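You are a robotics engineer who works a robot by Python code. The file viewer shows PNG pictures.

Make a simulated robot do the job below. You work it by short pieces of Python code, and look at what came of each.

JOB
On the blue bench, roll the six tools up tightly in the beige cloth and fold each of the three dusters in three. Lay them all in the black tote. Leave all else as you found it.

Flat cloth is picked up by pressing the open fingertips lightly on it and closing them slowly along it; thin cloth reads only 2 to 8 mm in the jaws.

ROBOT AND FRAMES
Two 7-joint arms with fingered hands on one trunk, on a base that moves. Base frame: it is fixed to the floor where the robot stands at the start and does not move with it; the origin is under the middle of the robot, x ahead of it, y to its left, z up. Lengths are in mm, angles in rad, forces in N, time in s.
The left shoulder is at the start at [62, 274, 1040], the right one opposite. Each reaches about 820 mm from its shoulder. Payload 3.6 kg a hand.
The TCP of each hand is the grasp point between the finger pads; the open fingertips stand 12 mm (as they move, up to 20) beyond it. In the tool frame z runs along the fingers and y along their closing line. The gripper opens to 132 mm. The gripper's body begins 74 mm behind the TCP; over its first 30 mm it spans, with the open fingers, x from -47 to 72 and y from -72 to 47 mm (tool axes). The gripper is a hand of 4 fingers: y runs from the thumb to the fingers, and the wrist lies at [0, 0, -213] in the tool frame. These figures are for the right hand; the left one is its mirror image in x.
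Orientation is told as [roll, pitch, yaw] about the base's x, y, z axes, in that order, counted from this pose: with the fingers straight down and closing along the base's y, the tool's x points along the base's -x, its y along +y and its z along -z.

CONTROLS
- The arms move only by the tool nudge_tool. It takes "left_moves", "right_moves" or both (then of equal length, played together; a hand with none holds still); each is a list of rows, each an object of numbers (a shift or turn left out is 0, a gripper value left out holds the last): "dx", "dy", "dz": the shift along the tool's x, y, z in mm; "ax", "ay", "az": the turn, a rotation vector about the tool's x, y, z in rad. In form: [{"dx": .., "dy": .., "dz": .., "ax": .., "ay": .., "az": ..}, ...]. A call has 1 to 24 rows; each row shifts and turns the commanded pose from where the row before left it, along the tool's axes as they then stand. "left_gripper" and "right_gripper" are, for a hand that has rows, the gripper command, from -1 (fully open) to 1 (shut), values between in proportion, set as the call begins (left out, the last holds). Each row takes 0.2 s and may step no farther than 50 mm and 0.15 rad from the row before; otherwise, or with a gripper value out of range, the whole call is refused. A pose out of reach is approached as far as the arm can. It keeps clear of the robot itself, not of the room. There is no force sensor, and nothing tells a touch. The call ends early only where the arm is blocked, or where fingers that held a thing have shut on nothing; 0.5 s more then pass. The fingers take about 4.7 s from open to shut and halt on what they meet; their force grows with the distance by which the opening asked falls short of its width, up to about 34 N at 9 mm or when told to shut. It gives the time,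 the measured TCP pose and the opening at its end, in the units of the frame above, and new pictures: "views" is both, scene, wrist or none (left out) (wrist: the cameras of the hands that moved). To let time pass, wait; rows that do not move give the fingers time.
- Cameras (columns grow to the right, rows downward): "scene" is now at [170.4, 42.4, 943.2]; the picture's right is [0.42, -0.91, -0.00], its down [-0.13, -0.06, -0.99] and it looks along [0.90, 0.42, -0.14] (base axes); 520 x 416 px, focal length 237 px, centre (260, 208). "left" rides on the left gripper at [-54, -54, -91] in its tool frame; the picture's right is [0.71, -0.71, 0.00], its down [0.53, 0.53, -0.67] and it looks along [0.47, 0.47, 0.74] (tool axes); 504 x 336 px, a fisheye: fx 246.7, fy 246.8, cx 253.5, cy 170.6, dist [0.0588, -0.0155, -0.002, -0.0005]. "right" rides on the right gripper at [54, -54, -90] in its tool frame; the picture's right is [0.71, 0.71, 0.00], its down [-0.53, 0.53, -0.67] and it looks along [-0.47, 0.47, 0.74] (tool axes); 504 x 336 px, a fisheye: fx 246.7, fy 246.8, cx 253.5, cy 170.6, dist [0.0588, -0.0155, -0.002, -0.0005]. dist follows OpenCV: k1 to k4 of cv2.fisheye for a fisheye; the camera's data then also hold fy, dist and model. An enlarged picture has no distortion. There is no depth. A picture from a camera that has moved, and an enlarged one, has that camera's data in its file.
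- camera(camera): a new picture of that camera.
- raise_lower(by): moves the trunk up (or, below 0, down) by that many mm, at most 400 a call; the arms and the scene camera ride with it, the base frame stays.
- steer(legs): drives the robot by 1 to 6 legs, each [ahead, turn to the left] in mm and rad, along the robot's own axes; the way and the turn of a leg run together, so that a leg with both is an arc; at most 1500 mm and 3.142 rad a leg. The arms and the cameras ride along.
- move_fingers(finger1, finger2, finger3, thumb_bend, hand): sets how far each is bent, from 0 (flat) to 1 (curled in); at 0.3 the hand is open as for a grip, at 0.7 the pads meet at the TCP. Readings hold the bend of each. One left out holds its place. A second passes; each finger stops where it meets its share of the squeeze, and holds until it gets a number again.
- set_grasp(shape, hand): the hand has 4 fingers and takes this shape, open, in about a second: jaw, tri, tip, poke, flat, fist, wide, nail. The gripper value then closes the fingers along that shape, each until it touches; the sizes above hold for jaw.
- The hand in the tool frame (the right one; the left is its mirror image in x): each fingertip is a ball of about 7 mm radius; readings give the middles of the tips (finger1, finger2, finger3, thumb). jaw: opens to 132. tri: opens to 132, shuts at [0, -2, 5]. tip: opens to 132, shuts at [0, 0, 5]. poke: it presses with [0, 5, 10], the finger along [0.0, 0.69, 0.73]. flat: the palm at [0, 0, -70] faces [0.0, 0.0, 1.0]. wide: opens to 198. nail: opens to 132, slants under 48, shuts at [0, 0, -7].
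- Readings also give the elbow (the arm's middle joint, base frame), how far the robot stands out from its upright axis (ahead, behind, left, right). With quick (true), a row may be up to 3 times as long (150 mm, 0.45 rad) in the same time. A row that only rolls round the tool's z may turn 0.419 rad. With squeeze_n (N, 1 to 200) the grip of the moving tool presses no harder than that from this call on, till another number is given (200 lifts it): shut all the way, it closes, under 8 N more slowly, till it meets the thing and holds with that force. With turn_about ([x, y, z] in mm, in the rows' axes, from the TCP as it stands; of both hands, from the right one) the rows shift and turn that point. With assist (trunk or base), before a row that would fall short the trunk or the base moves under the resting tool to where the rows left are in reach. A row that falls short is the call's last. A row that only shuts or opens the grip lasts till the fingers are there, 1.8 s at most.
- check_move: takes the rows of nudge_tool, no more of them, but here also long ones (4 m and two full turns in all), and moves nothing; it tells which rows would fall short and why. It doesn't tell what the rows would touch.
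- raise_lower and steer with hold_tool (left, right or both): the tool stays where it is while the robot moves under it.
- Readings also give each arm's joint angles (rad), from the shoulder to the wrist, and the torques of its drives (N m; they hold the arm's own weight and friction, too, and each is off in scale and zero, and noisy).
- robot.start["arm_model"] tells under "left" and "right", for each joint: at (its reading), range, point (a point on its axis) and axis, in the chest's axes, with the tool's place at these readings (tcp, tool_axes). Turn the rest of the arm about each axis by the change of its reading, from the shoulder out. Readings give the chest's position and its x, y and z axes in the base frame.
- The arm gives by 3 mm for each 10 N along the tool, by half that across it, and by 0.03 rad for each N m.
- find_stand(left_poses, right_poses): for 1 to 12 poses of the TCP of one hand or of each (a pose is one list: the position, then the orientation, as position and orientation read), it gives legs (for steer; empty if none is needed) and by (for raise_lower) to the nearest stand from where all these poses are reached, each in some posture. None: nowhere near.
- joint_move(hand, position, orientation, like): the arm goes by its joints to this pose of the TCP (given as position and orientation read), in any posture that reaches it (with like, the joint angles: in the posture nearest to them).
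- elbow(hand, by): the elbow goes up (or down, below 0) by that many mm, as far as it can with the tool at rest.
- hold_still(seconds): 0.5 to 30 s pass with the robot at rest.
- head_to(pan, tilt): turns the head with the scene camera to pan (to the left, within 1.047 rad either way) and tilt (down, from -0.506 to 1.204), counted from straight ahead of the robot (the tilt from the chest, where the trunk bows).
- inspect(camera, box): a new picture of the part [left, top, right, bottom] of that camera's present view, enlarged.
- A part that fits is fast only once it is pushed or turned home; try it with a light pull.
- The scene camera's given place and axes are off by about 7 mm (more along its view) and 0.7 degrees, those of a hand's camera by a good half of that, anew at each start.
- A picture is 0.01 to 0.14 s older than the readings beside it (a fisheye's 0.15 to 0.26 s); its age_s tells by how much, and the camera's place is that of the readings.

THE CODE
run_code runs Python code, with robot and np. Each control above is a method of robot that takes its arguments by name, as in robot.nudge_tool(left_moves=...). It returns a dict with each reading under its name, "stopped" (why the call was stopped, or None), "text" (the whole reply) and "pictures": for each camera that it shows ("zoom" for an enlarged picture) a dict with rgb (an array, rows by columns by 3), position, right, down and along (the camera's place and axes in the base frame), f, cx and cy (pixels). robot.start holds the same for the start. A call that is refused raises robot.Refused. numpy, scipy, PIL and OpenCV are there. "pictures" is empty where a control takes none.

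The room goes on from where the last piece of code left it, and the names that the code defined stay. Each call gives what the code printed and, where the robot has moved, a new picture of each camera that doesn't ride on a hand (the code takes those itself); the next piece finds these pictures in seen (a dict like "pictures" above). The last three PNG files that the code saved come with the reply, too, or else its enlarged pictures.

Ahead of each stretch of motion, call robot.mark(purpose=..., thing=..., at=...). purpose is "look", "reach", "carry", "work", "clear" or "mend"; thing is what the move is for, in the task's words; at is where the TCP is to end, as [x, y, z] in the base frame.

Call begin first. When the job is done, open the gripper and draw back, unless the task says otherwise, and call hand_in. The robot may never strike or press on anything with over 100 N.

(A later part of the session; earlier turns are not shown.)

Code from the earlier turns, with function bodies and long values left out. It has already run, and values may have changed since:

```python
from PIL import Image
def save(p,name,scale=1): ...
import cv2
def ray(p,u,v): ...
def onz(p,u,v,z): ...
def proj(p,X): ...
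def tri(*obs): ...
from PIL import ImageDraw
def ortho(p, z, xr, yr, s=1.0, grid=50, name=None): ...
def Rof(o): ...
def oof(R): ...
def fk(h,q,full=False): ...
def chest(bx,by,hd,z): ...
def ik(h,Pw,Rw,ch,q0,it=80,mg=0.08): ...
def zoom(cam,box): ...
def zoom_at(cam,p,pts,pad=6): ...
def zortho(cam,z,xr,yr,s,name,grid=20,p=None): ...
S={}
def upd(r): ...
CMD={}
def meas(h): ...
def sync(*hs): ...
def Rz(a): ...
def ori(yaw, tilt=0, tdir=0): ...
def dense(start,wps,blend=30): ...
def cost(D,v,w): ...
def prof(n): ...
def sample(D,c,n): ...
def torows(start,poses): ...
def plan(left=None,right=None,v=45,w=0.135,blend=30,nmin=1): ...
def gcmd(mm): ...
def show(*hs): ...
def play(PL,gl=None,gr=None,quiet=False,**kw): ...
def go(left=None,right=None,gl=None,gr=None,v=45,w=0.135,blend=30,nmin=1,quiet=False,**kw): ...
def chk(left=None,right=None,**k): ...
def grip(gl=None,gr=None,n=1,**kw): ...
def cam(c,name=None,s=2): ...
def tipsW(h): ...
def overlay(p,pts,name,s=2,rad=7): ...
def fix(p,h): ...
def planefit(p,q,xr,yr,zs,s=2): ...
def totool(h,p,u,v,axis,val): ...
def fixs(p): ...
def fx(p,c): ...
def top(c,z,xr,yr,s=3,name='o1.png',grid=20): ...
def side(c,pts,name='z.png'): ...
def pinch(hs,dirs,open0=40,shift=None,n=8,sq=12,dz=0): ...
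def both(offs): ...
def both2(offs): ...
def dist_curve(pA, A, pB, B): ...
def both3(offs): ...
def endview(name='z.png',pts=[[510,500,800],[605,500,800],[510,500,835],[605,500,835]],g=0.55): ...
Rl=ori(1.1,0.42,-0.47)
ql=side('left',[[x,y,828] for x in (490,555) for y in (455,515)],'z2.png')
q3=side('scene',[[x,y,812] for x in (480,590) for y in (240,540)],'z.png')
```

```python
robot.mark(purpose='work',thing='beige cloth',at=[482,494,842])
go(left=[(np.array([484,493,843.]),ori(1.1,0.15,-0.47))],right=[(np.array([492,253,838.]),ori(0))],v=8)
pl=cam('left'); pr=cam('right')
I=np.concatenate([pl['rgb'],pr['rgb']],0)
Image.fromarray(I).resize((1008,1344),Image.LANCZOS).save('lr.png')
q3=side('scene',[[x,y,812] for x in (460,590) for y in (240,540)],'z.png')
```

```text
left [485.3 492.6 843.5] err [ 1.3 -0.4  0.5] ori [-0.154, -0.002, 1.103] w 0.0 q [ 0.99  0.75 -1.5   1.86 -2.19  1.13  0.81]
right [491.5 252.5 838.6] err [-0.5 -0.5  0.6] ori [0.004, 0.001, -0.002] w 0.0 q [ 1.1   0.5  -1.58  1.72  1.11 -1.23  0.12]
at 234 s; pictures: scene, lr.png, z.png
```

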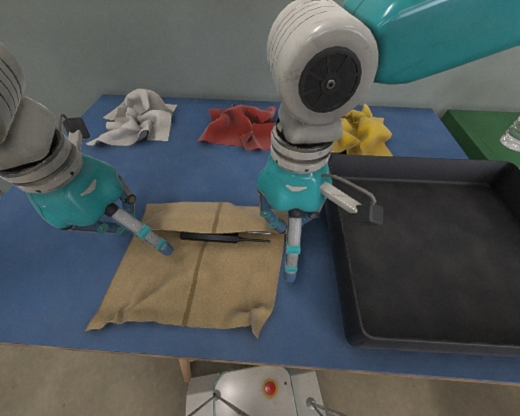

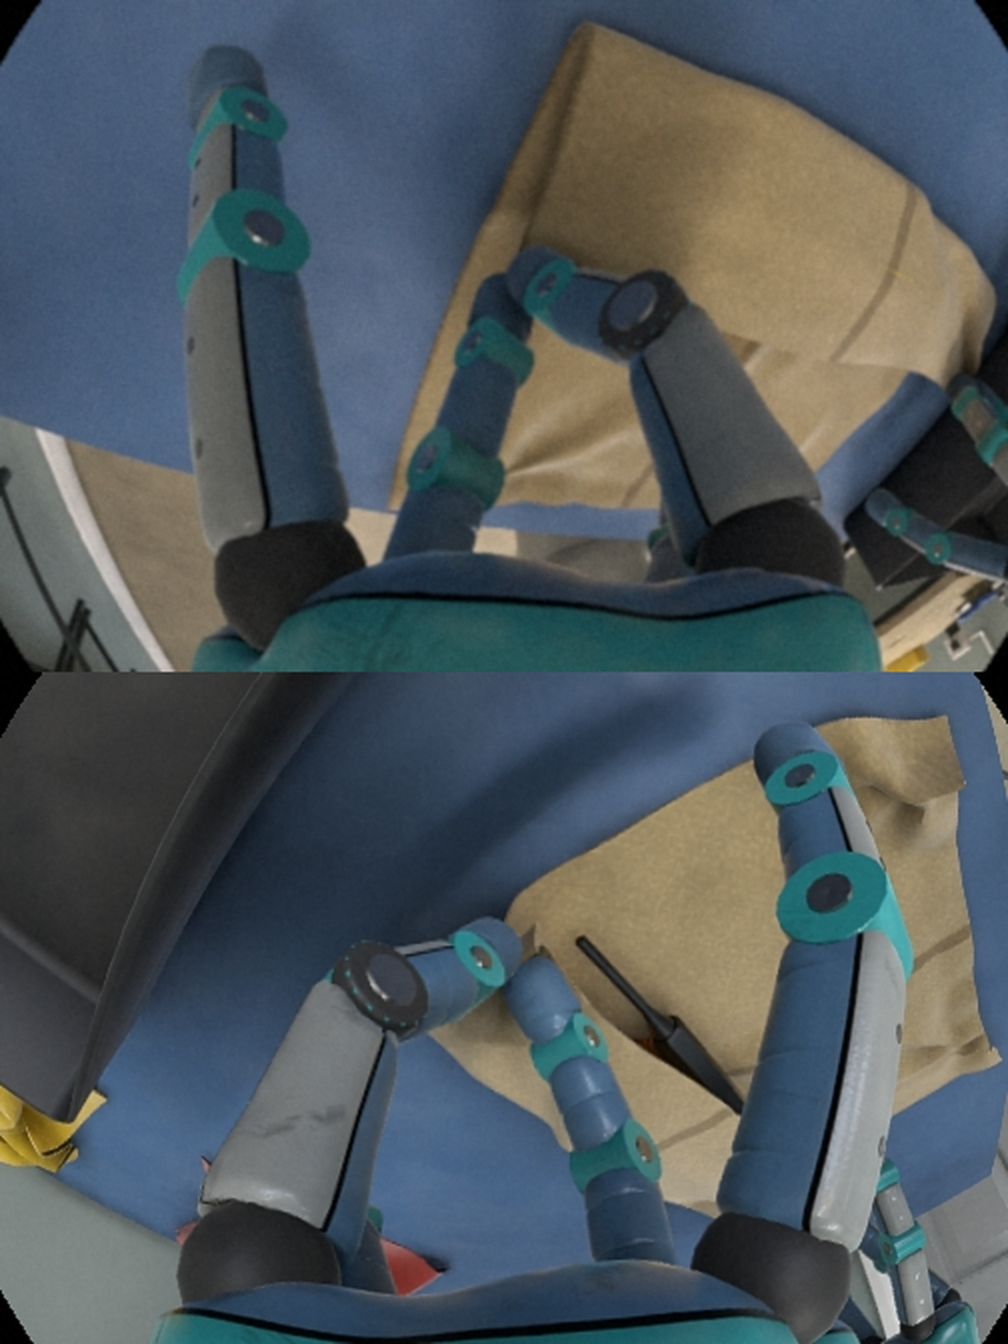

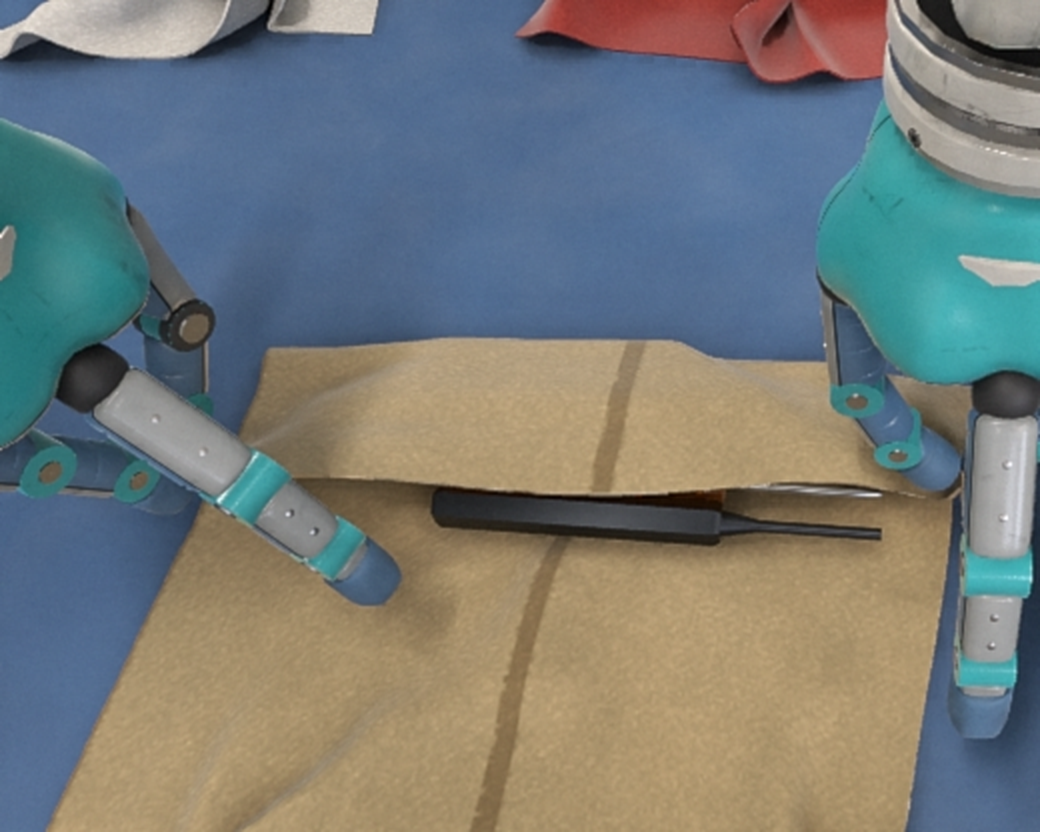

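```python
top('scene',810,(440,600),(220,530),s=3.4,name='o1.png')
pr=fix(cam('right'),'right'); q=fix(zoom_at('right',pr,[[x,y,800] for x in (460,580) for y in (230,400)]),'right')
a=ortho(q,804,(450,590),(230,400),6,grid=10,name='o2.png')
pl=fix(cam('left'),'left'); q2=fix(zoom_at('left',pl,[[x,y,812] for x in (460,590) for y in (360,520)]),'left')
b=ortho(q2,810,(450,590),(350,520),6,grid=10,name='o3.png')
```

```text
at 234 s; pictures: o1.png, o2.png, o3.png
```

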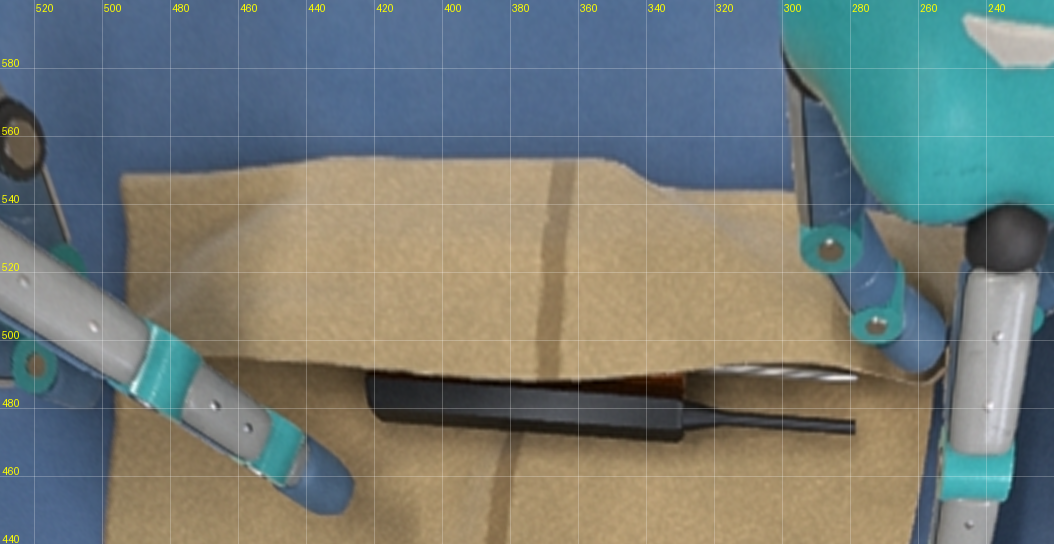

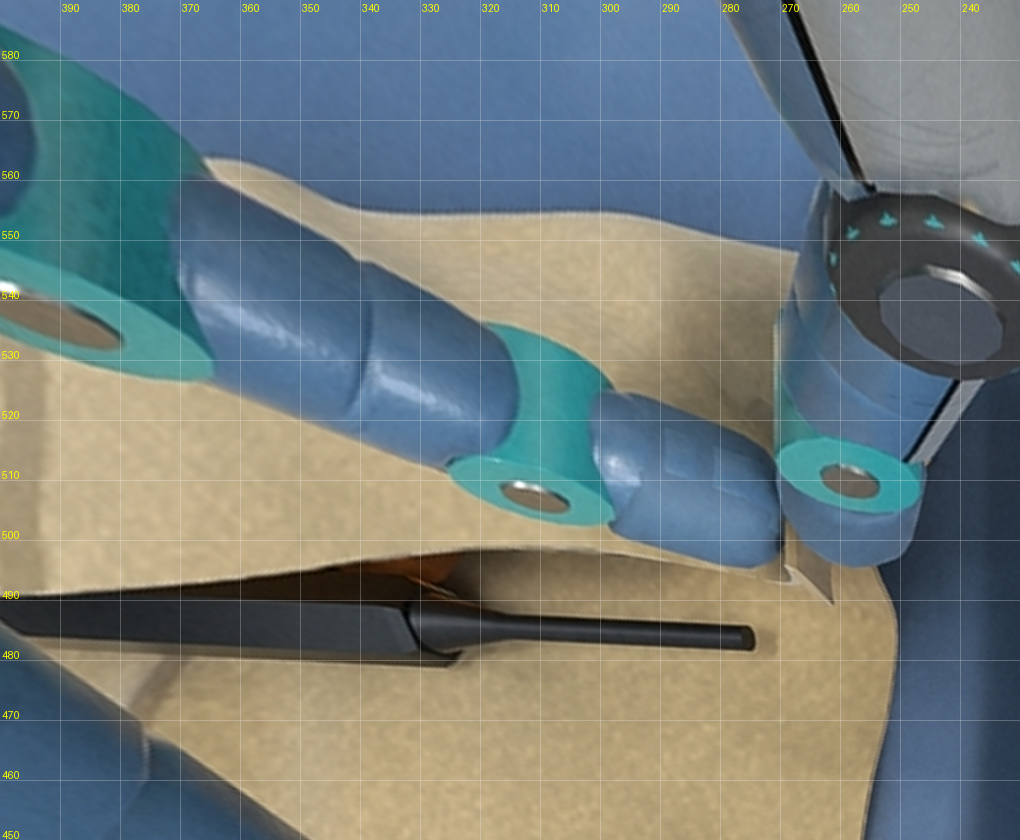

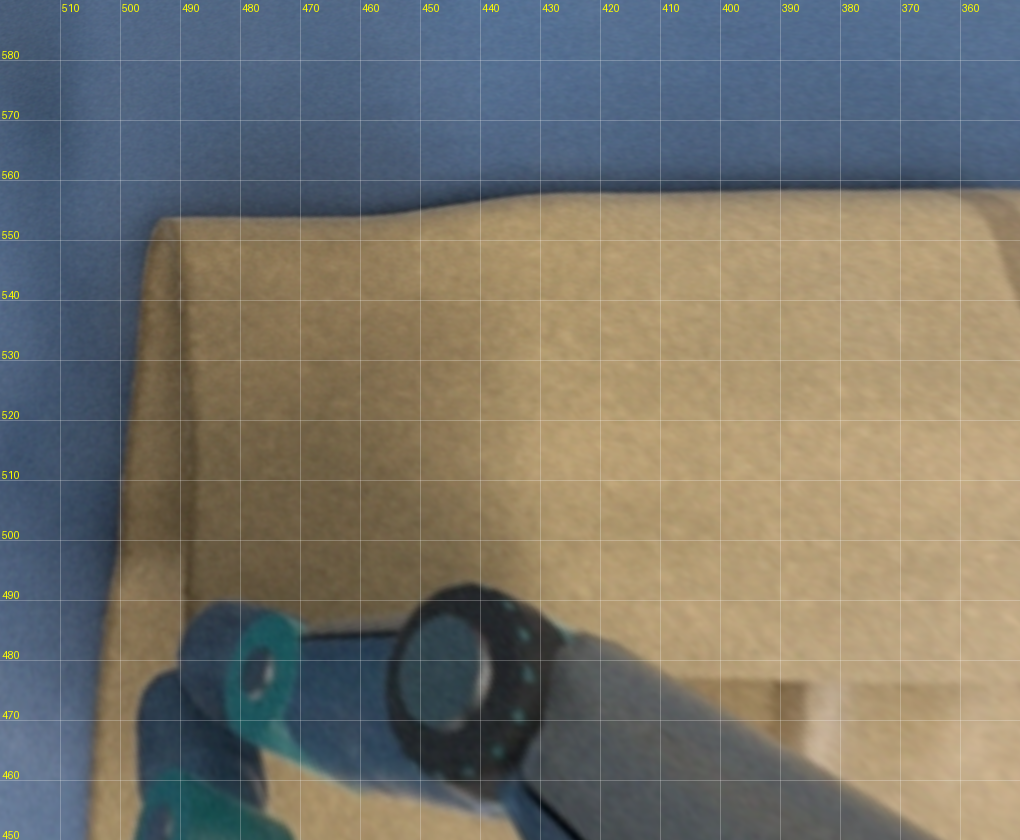

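```python
robot.mark(purpose='work',thing='beige cloth',at=[459,493,819])
go(left=[(np.array([465,493,835.]),ori(1.1,0.05,-0.47)),(np.array([459,493,819.]),ori(1.1))],right=[(np.array([473,253,830.]),ori(0)),(np.array([467,253,814.]),ori(0))],v=7,blend=10)
pl=cam('left'); pr=cam('right')
I=np.concatenate([pl['rgb'],pr['rgb']],0)
Image.fromarray(I).resize((1008,1344),Image.LANCZOS).save('lr.png')
q3=side('scene',[[x,y,812] for x in (430,570) for y in (240,540)],'z.png')
top('scene',810,(420,580),(220,530),s=3.4,name='o1.png')
```

```text
left [460.2 492.2 820.1] err [ 1.2 -0.8  1.1] ori [-0.002, 0.002, 1.098] w 0.0 q [ 0.99  0.68 -1.54  1.78 -2.09  1.2   0.77]
right [467.  253.2 815.2] err [0.  0.2 1.2] ori [0.003, 0.004, -0.002] w 0.0 q [ 1.05  0.46 -1.62  1.73  1.04 -1.22  0.18]
at 236 s; pictures: scene, lr.png, z.png, o1.png
```

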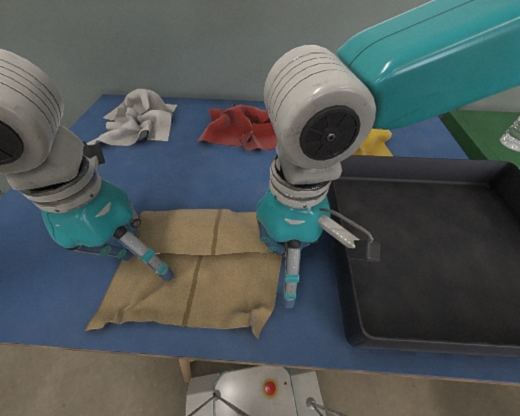

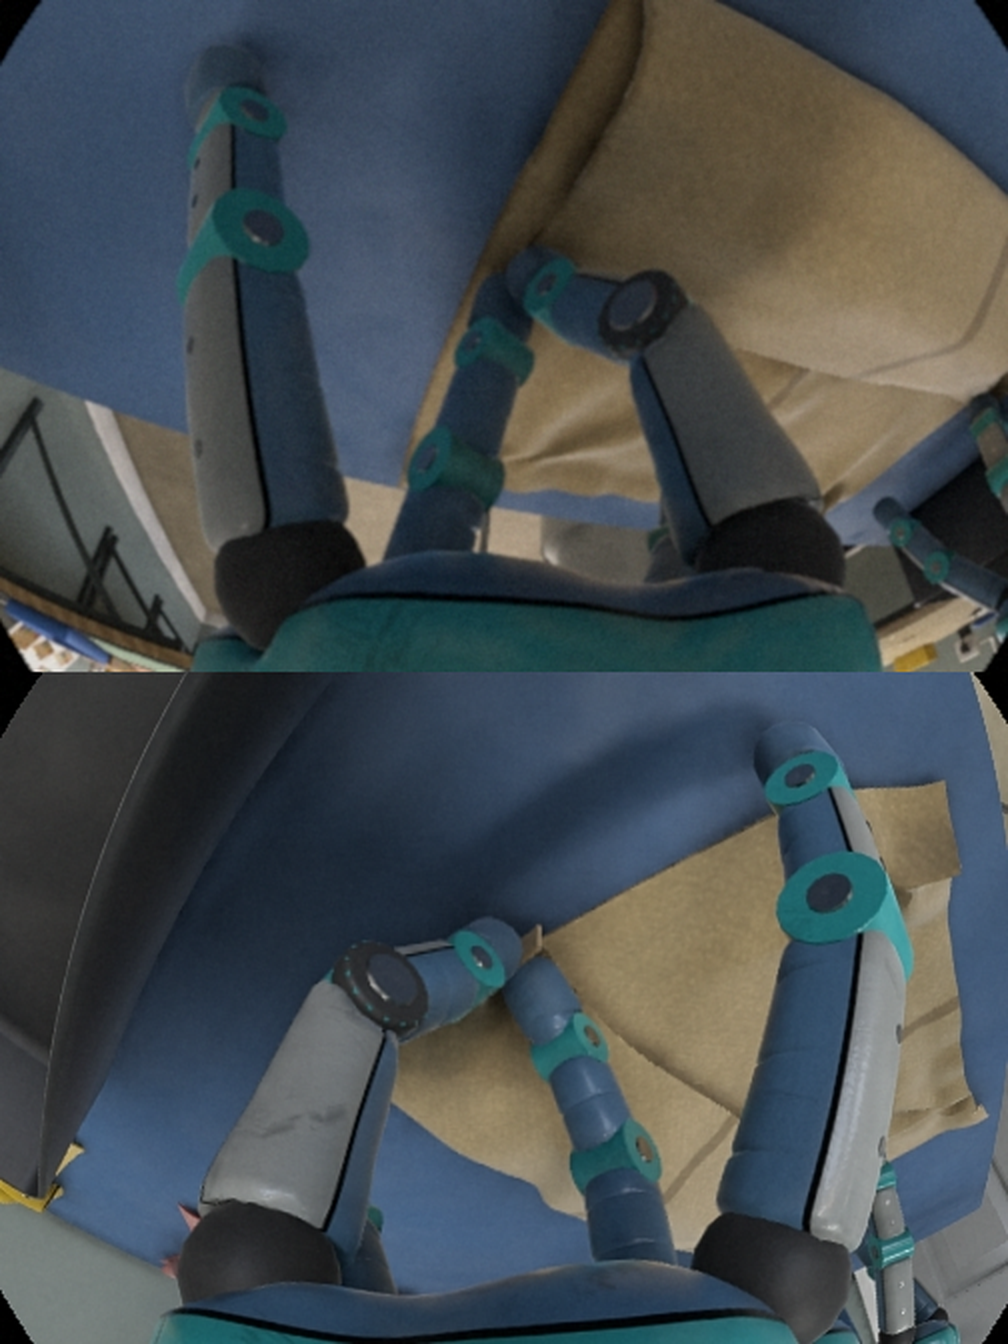

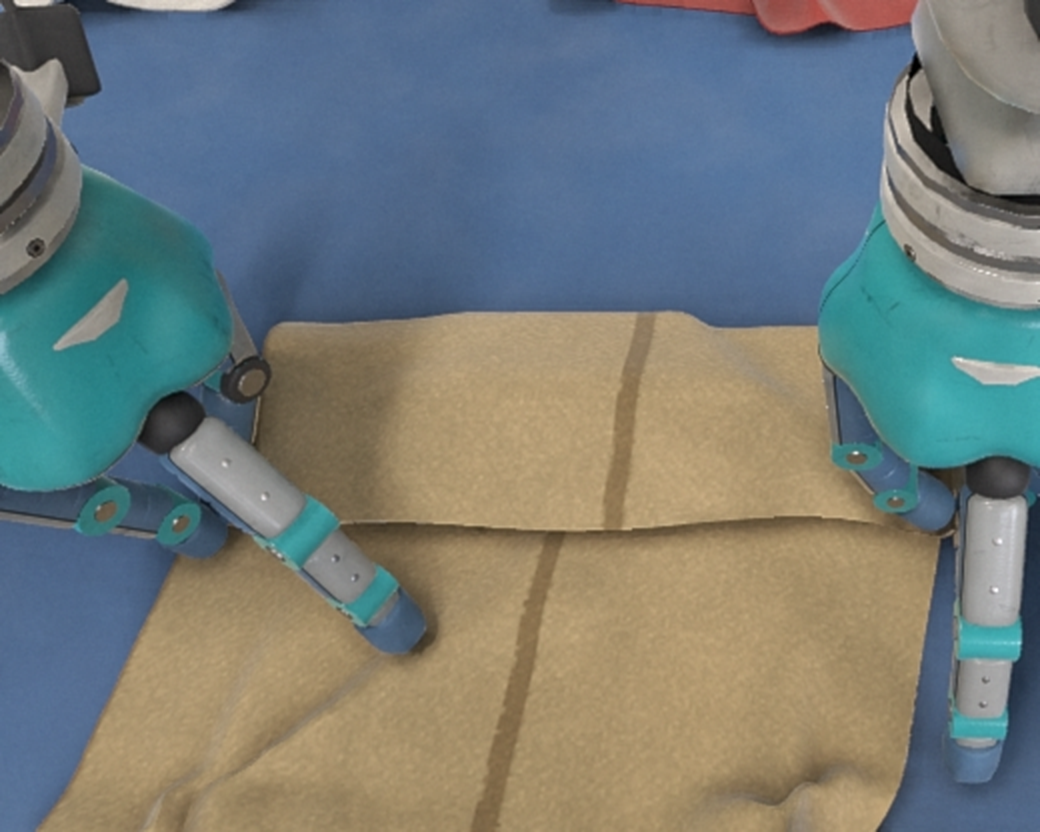

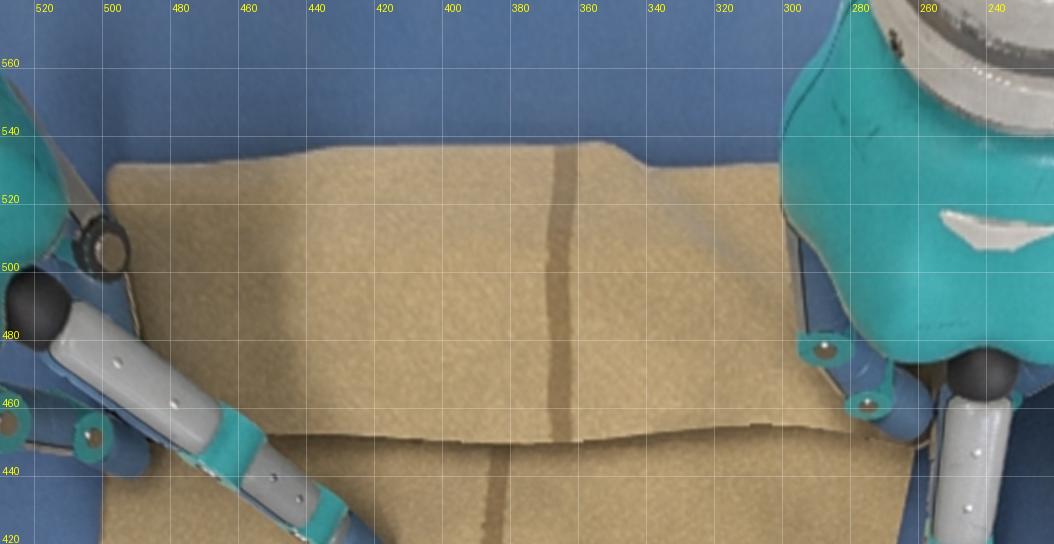

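```python
print(S['left_fingertips'],S['left_bend'],S['chest position'],S['left_elbow'],S['right_elbow'],S['trunk travel left (down, up)'])
for yaw in (1.54,):
  for x,t in [(510,-0.45),(505,0),(480,0.8),(470,-0.45),(440,0.8),(430,-0.45),(400,0.8),(370,0.8),(370,0.5)]:
    print(x,t); chk([(np.array([490,420,880.]),ori(yaw)),(np.array([x,380,825.]),ori(yaw,t,-0.03))],None)
```

```text
[[-80.9, -0.2, 1.4], [-0.1, 3.9, 9.4], [75.0, 0.4, 4.1], [0.4, -6.1, 7.2]] [0.2, 0.67, 0.27, 0.7] [131.8, 280.8, 1273.5] [349.9, 734.1, 1151.0] [488.9, -13.9, 1141.0] [-551.0, 124.0]
510 -0.45
8 every row is in reach
left fingertips at the last pose, as now bent (base frame): [[513.0, 460.0, 824.0], [504.0, 380.0, 820.0], [507.0, 305.0, 823.0], [514.0, 379.0, 817.0]]
505 0
7 every row is in reach
left fingertips at the last pose, as now bent (base frame): [[509.0, 460.0, 824.0], [502.0, 380.0, 817.0], [504.0, 304.0, 822.0], [512.0, 379.0, 819.0]]
480 0.8
11 every row is in reach
left fingertips at the last pose, as now bent (base frame): [[485.0, 460.0, 825.0], [485.0, 379.0, 817.0], [482.0, 304.0, 823.0], [490.0, 379.0, 826.0]]
470 -0.45
8 every row is in reach
left fingertips at the last pose, as now bent (base frame): [[473.0, 460.0, 824.0], [464.0, 380.0, 820.0], [467.0, 304.0, 823.0], [473.0, 379.0, 817.0]]
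440 0.8
11 every row is in reach
left fingertips at the last pose, as now bent (base frame): [[445.0, 460.0, 825.0], [445.0, 379.0, 817.0], [442.0, 304.0, 824.0], [450.0, 379.0, 826.0]]
430 -0.45
8 every row is in reach
left fingertips at the last pose, as now bent (base frame): [[433.0, 460.0, 824.0], [424.0, 380.0, 820.0], [427.0, 305.0, 823.0], [433.0, 379.0, 817.0]]
400 0.8
11 every row is in reach
left fingertips at the last pose, as now bent (base frame): [[405.0, 460.0, 825.0], [405.0, 379.0, 817.0], [402.0, 304.0, 823.0], [410.0, 379.0, 826.0]]
370 0.8
11 every row is in reach
left fingertips at the last pose, as now bent (base frame): [[375.0, 460.0, 825.0], [375.0, 379.0, 817.0], [372.0, 304.0, 823.0], [380.0, 379.0, 826.0]]
370 0.5
9 every row is in reach
left fingertips at the last pose, as now bent (base frame): [[375.0, 460.0, 824.0], [372.0, 379.0, 816.0], [371.0, 304.0, 823.0], [380.0, 379.0, 823.0]]
at 236 s; pictures: scene
```

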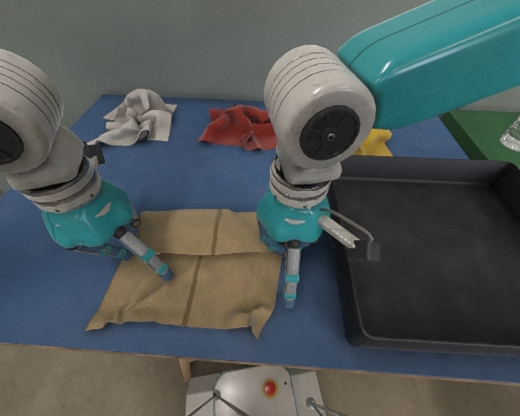

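```python
def chk2(left=None,right=None,**k):
    PL=plan(left,right,**k); n=len(next(iter(PL.values())))
    idx=np.unique(np.linspace(0,n-1,min(n,24)).round().astype(int))
    rr=robot.check_move(**{h+'_moves':torows(CMD[h],[PL[h][i] for i in idx]) for h in PL})
    return ' | '.join(l for l in rr['text'].split('\n') if 'fingertips at' not in l)[:420]
Lv=[(np.array([480,560,880.]),ori(1.5)),(np.array([500,660,850.]),ori(2.28,0.48,-1.65))]
for yaw in (1.54,-1.6):
  for x,t in [(510,-0.45),(505,0),(480,0.8),(440,0.8),(400,0.8),(370,0.8),(370,0.5)]:
    print(yaw,x,t,chk2(Lv,[(np.array([490,300,880.]),ori(yaw/2)),(np.array([490,380,880.]),ori(yaw)),(np.array([x,380,825.]),ori(yaw,t,-0.03))]))
```

```text
1.54 510 -0.45 every row is in reach
1.54 505 0 every row is in reach
1.54 480 0.8 every row is in reach
1.54 440 0.8 every row is in reach
1.54 400 0.8 right hand would fall short: row 18, 19 (row 18: the arm would meet the robot's body; short by 7.0 mm and 0.052 rad; the last pose is in reach with the trunk moved by -500.0 mm; with assist the robot looks for a place from which the rows are in reach)
1.54 370 0.8 right hand would fall short: row 18, 19 (row 18: the arm would meet the robot's body; short by 17.0 mm and 0.105 rad; the last pose is in reach with the trunk moved by -500.0 mm; with assist the robot looks for a place from which the rows are in reach)
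1.54 370 0.5 every row is in reach
-1.6 510 -0.45 every row is in reach
-1.6 505 0 every row is in reach
-1.6 480 0.8 every row is in reach
-1.6 440 0.8 every row is in reach
-1.6 400 0.8 right hand would fall short: row 18, 19 (row 18: the arm would meet the robot's body; short by 6.0 mm and 0.052 rad; the last pose is in reach with the trunk moved by -500.0 mm; with assist the robot looks for a place from which the rows are in reach)
-1.6 370 0.8 right hand would fall short: row 19, 20 (row 19: the arm would meet the robot's body; short by 17.0 mm and 0.105 rad; the last pose is in reach with the trunk moved by -500.0 mm; with assist the robot looks for a place from which the rows are in reach)
-1.6 370 0.5 every row is in reach
at 236 s; pictures: scene
```

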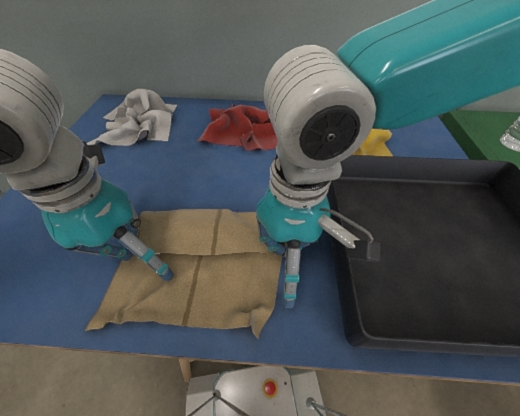

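```python
robot.mark(purpose='clear',thing='beige cloth',at=[458,497,850])
grip(gl=16,gr=16,n=1,quiet=True)
go(left=[np.array([457,497,850.])],right=[np.array([466,252,850.])],v=15,quiet=True)
robot.mark(purpose='reach',thing='beige cloth',at=[503,378,865])
Lv=[(np.array([480,570,875.]),ori(1.6,0.15,-1.65)),(np.array([500,650,848.]),ori(2.3,0.48,-1.62))]
Rv=[(np.array([485,300,880.]),ori(0.7)),(np.array([503,378,865.]),ori(1.55))]
print(chk2(Lv,Rv))
go(left=Lv,right=Rv,gl=110,gr=98)
print(S['right_fingertips'],S['right_bend'])
q=endview('z.png',pts=[[430,500,800],[570,500,800],[430,500,870],[570,500,870]])
print(q['position'])
pr=cam('right','r.png')
top('scene',810,(400,580),(220,530),s=3.4,name='o1.png')
```

```text
every row is in reach
left [501.5 649.4 848.2] err [ 1.5 -0.6  0.2] ori [0.351, 0.335, 2.363] w 108.8 q [ 0.75  1.04 -1.18  1.44 -1.33  1.02  0.87]
right [502.9 377.8 866.2] err [-0.1 -0.2  1.2] ori [0.007, -0.002, 1.546] w 97.0 q [ 1.34  0.14 -1.64  1.32  1.38 -1.18 -1.47]
[[96.4, 0.3, -9.2], [0.4, 55.2, 5.4], [-94.1, 0.1, -7.7], [-0.4, -56.0, 5.9]] [0.05, 0.4, 0.07, 0.41]
[502.568 758.764 894.585]
at 242 s; pictures: scene, z.png, r.png, o1.png
```

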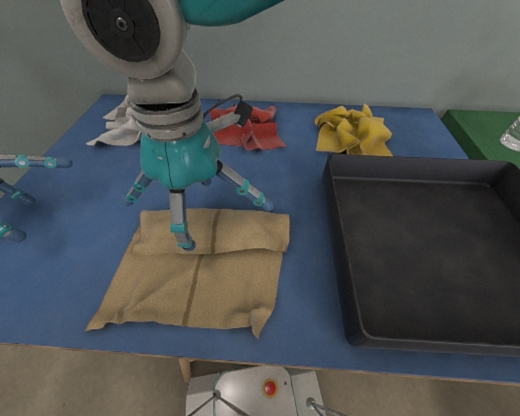

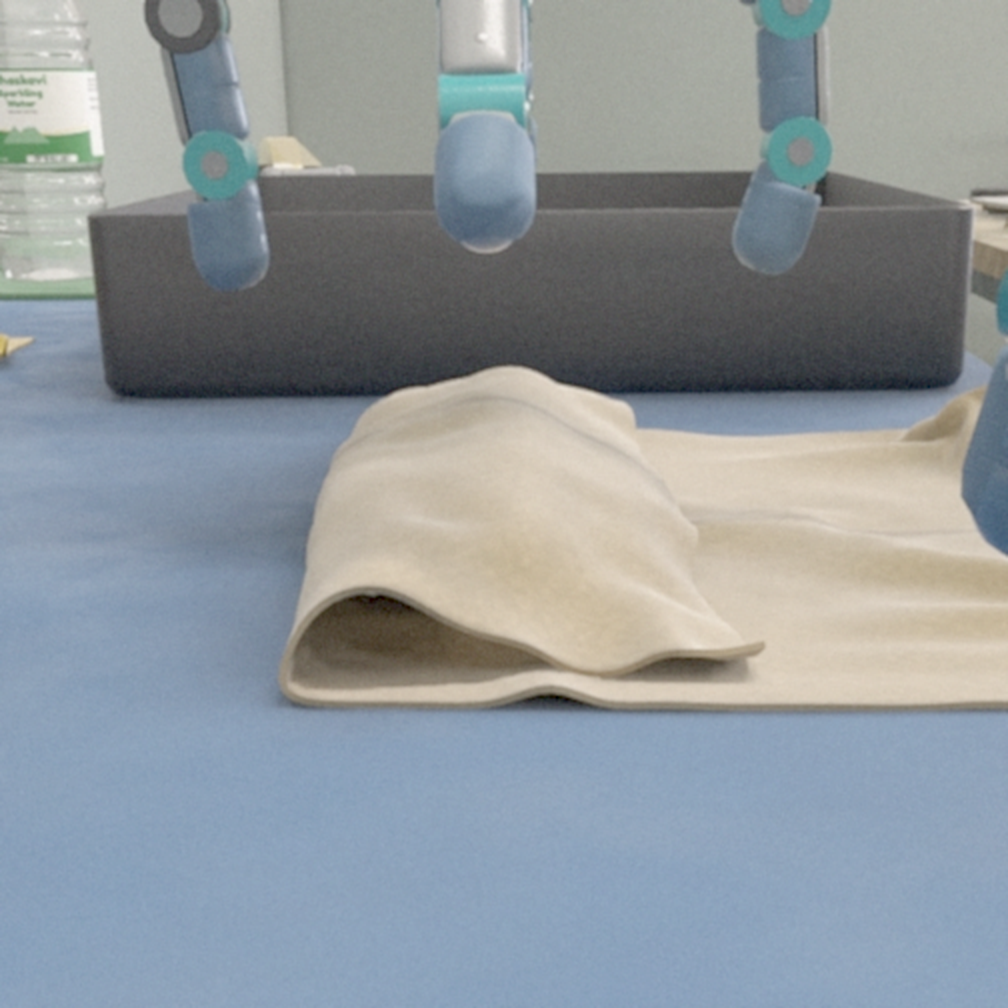

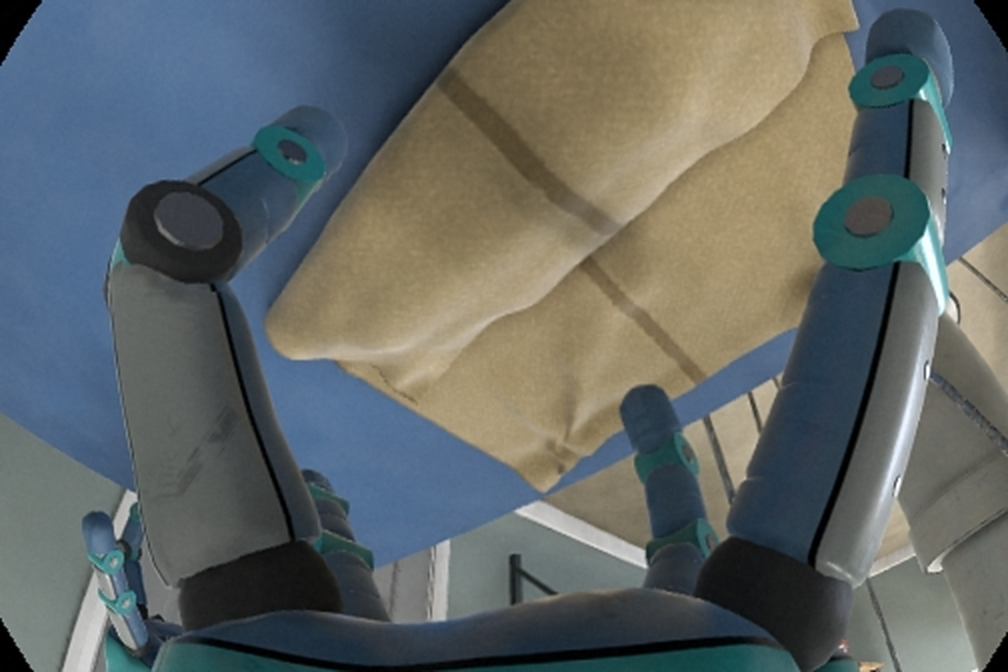

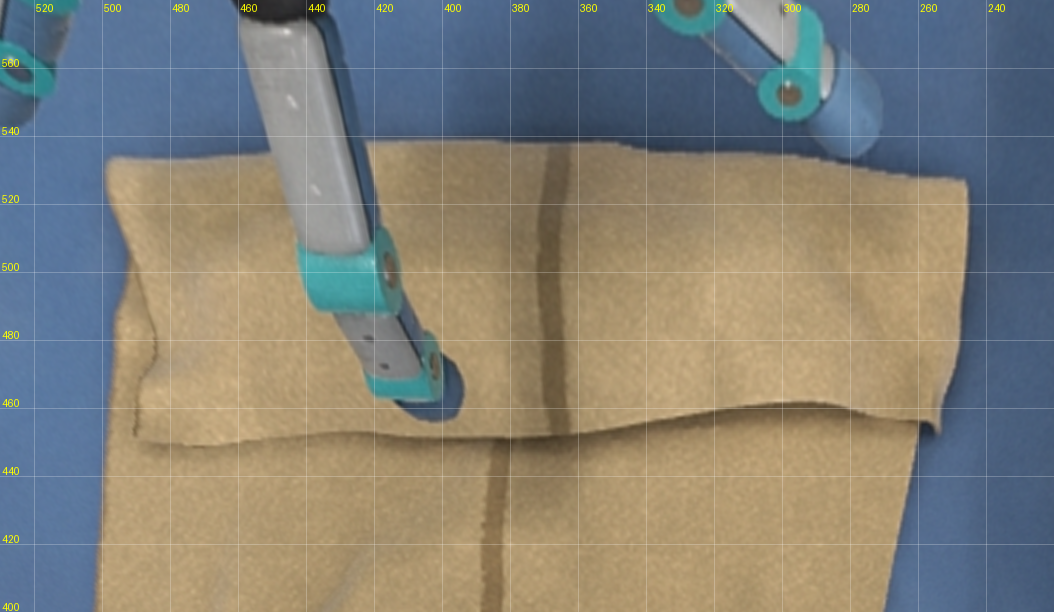

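```python
def prof_view(y0=380,xr=(420,590),zr=(780,880),s=6,name='p.png',off=(0,0),g=0.6,p=None):
    if p is None:
        p=fix(cam('left'),'left')
        p=fix(zoom_at('left',p,[[x,y0,z] for x in xr for z in zr],pad=4),'left')
    xs=np.arange(xr[1],xr[0],-1/s); zs=np.arange(zr[1],zr[0],-1/s)
    X,Z=np.meshgrid(xs,zs); W=np.stack([X+off[0],np.full_like(X,y0),Z+off[1]],-1)
    uv=np.nan_to_num(proj(p,W),nan=-10).astype(np.float32)
    im=cv2.remap(p['rgb'],uv[...,0]-0.5,uv[...,1]-0.5,cv2.INTER_CUBIC)
    im=((im/255.)**g*255).astype(np.uint8)
    I=Image.fromarray(im); d=ImageDraw.Draw(I,'RGBA')
    for x in range(int(np.ceil(xr[0]/10))*10,xr[1],10):
        uu=(xr[1]-x)*s; d.line([uu,0,uu,I.height],fill=(255,0,0,45)); d.text((uu+2,2),str(x),fill=(200,0,0,255))
    for z in range(int(np.ceil(zr[0]/10))*10,zr[1],10):
        v=(zr[1]-z)*s; d.line([0,v,I.width,v],fill=(255,0,0,45)); d.text((2,v-11),str(z),fill=(200,0,0,255))
    for t in tipsW('right')[[1,3]]:
        uu=(xr[1]-t[0])*s; v=(zr[1]-t[2])*s; d.ellipse([uu-7*s,v-7*s,uu+7*s,v+7*s],outline=(255,255,0,255))
    I.save(name); return p
prof_view(378,(420,590),(780,930))
pr=fix(cam('right'),'right'); ps=side('scene',[[x,y,812] for x in (430,570) for y in (300,460)],'z.png')
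print(tipsW('right').round(1))
```

```text
[[500.3 281.4 875.2]
 [447.7 378.8 861.2]
 [505.2 471.9 874.1]
 [558.9 376.8 859.9]]
at 242 s; pictures: p.png, z.png
```

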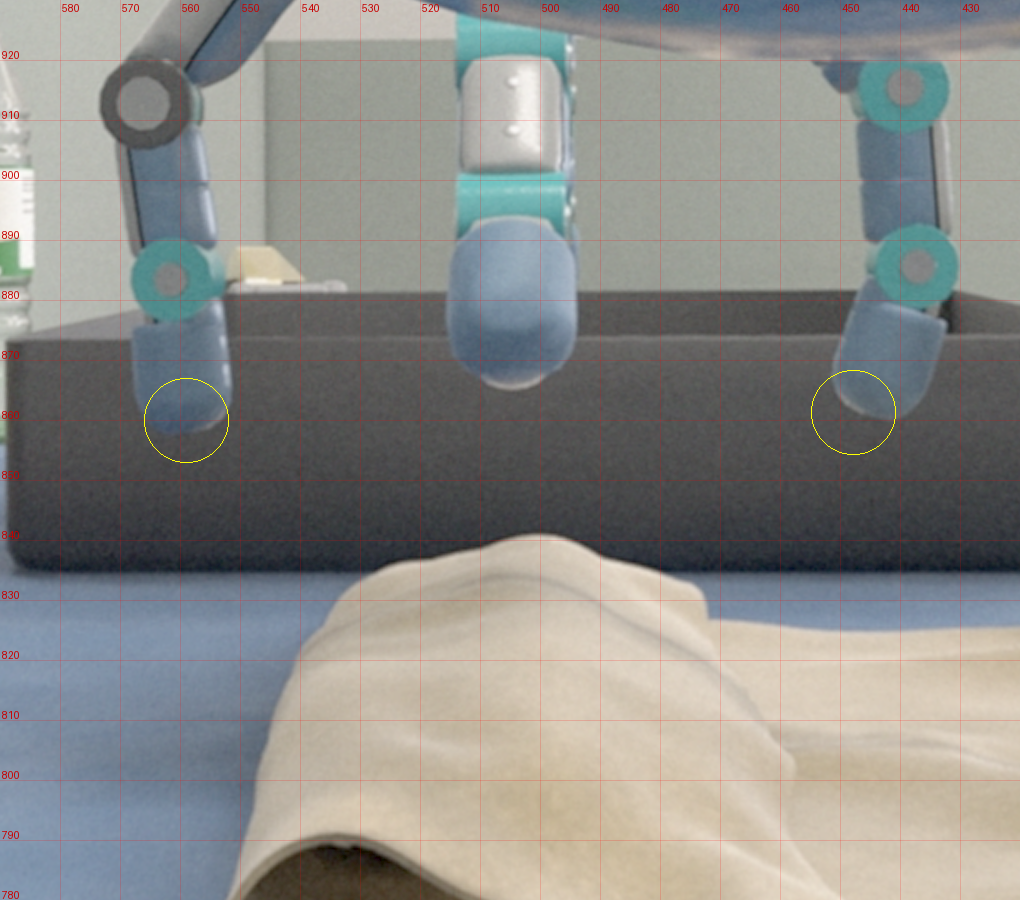

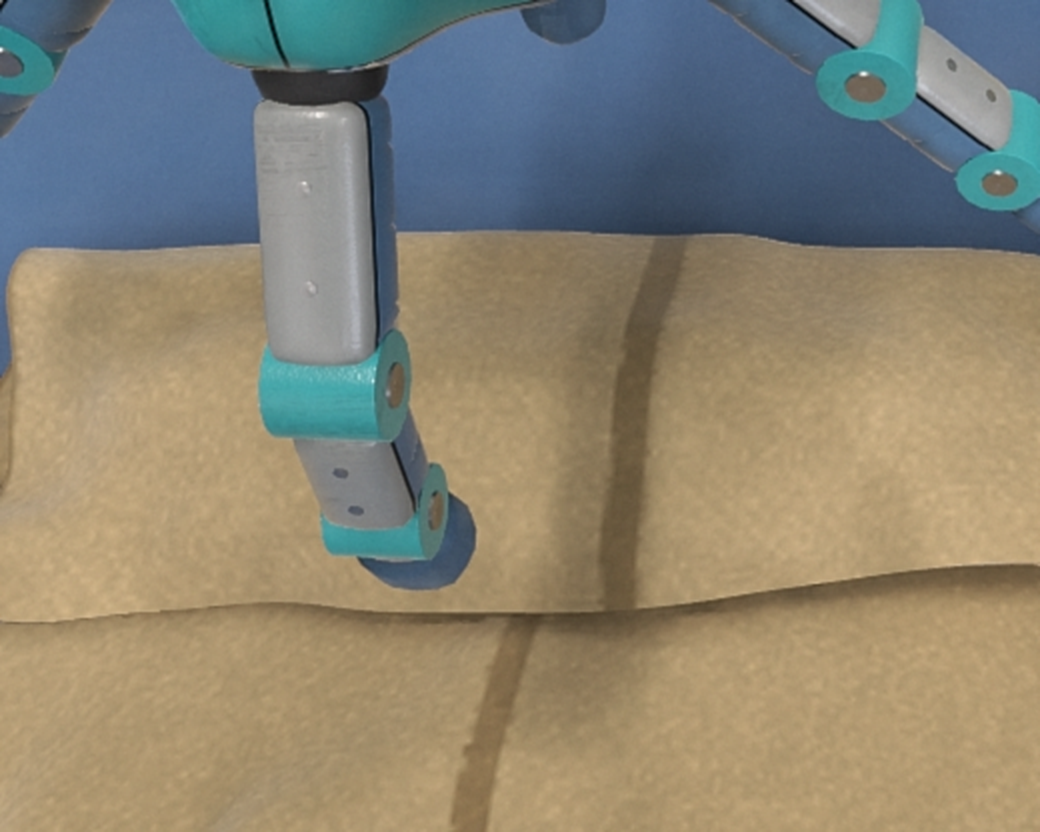

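```python
r=upd(robot.move_fingers(hand='right',finger1=0,finger3=0,finger2=0.46,thumb_bend=0.46))
print(S['right_fingertips'],S['right_bend'],S['right_gripper_width'],S['right_shape'])
OFF=(-1.5,5)
robot.mark(purpose='reach',thing='beige cloth',at=[508,380,825])
go(right=[(np.array([508,380,828.]),ori(1.55))],v=15)
print(S['right_fingertips'],S['right_bend'],tipsW('right').round(1))
prof_view(378,(420,590),(775,900),off=OFF)
pr=cam('right','r.png')
```

```text
[[97.9, 0.1, -11.3], [-0.7, 47.8, 5.1], [-94.1, 0.1, -7.7], [-0.4, -45.7, 5.0]] [0.0, 0.46, 0.06, 0.46] 95.0 fingers
right [508. 380. 829.] err [0. 0. 1.] ori [0.004, -0.002, 1.546] w 98.6 q [ 1.27  0.08 -1.67  1.18  1.35 -1.13 -1.54]
[[101.9, -0.2, -15.1], [-0.7, 47.8, 5.1], [-94.6, 0.4, -7.9], [-0.4, -45.7, 5.0]] [0.0, 0.46, 0.06, 0.46] [[505.7 278.1 843.9]
 [460.2 381.9 824.1]
 [510.  474.6 837.1]
 [553.7 379.3 823.8]]
at 244 s; pictures: scene, p.png, r.png
```

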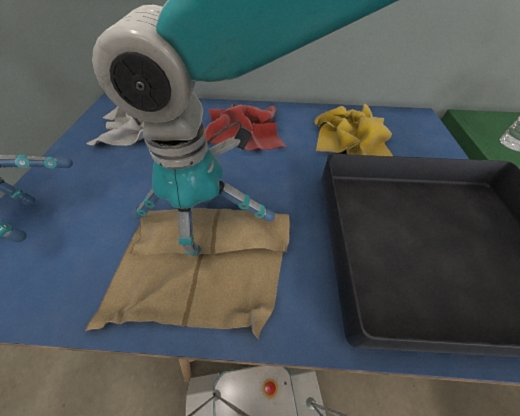

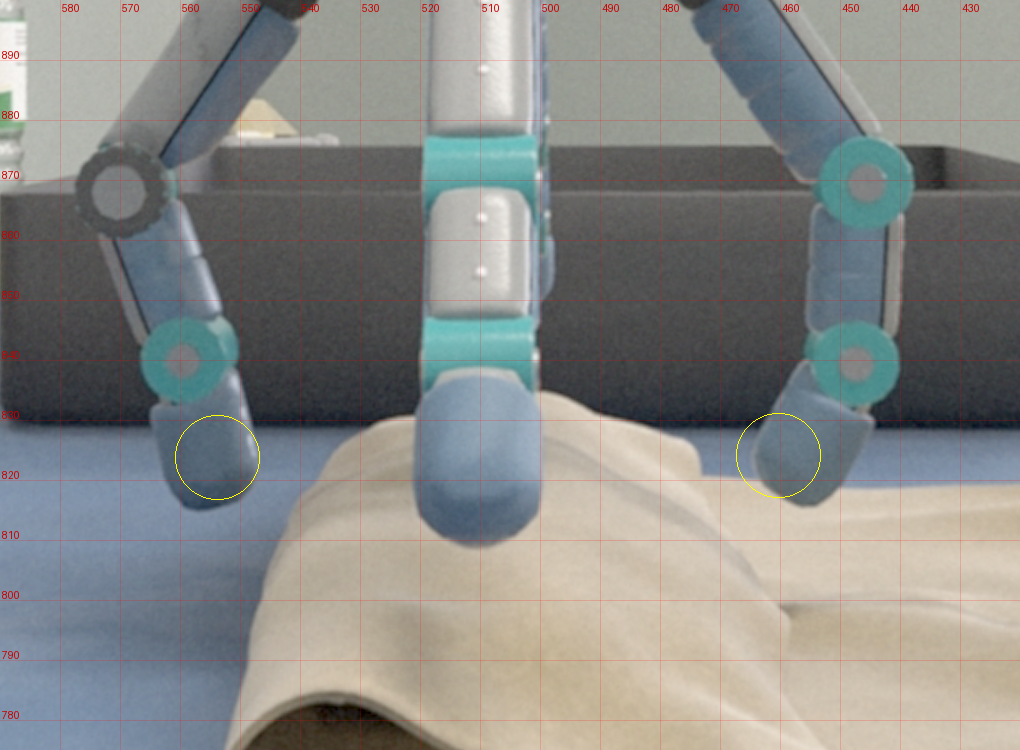

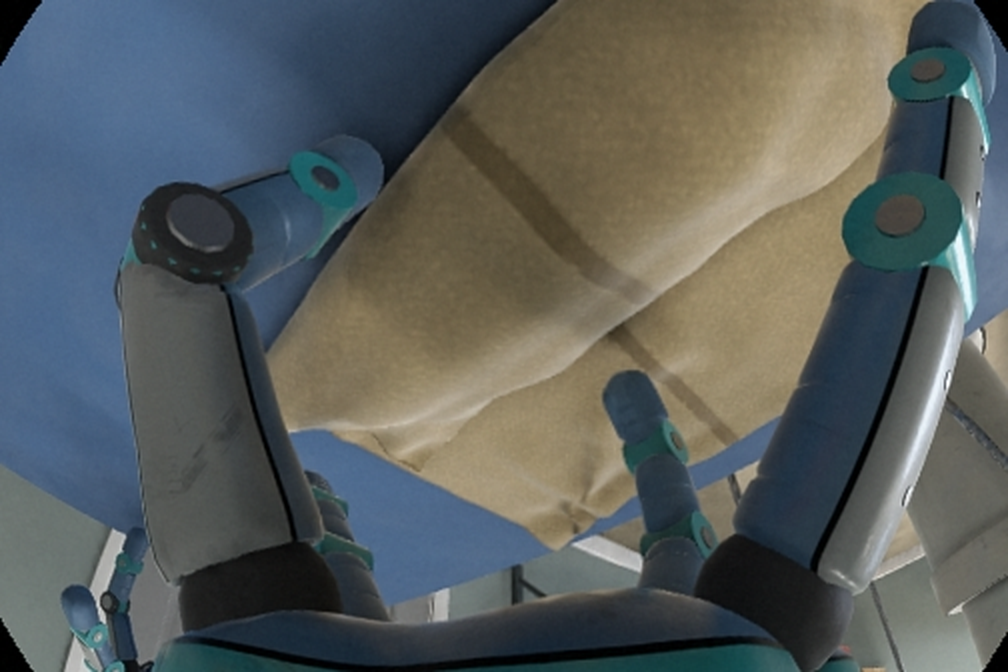

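```python
robot.mark(purpose='work',thing='six tools in the beige cloth',at=[514,380,813])
go(right=[(np.array([513,380,822.]),ori(1.55)),(np.array([514,380,812.3]),ori(1.55))],v=6,blend=4)
prof_view(378,(420,590),(775,880),off=OFF,name='p0.png')
r=upd(robot.move_fingers(hand='right',finger2=0.56,thumb_bend=0.52))
show('right'); print(S['right_bend'],tipsW('right').round(1))
prof_view(378,(420,590),(775,880),off=OFF)
pr=cam('right','r.png')
```

```text
right [513.9 379.5 813.9] err [-0.1 -0.5  1.6] ori [0.004, -0.002, 1.546] w 98.8 q [ 1.24  0.05 -1.68  1.11  1.35 -1.11 -1.58]
right [513.4 379.7 813.8] err [-0.6 -0.3  1.5] ori [0.004, -0.002, 1.546] w 95.4 q [ 1.24  0.05 -1.68  1.11  1.35 -1.11 -1.58]
[0.0, 0.53, 0.06, 0.51] [[511.1 277.8 828.7]
 [479.  380.8 808. ]
 [515.4 474.3 821.9]
 [550.3 379.1 808.4]]
at 247 s; pictures: scene, p0.png, p.png, r.png
```

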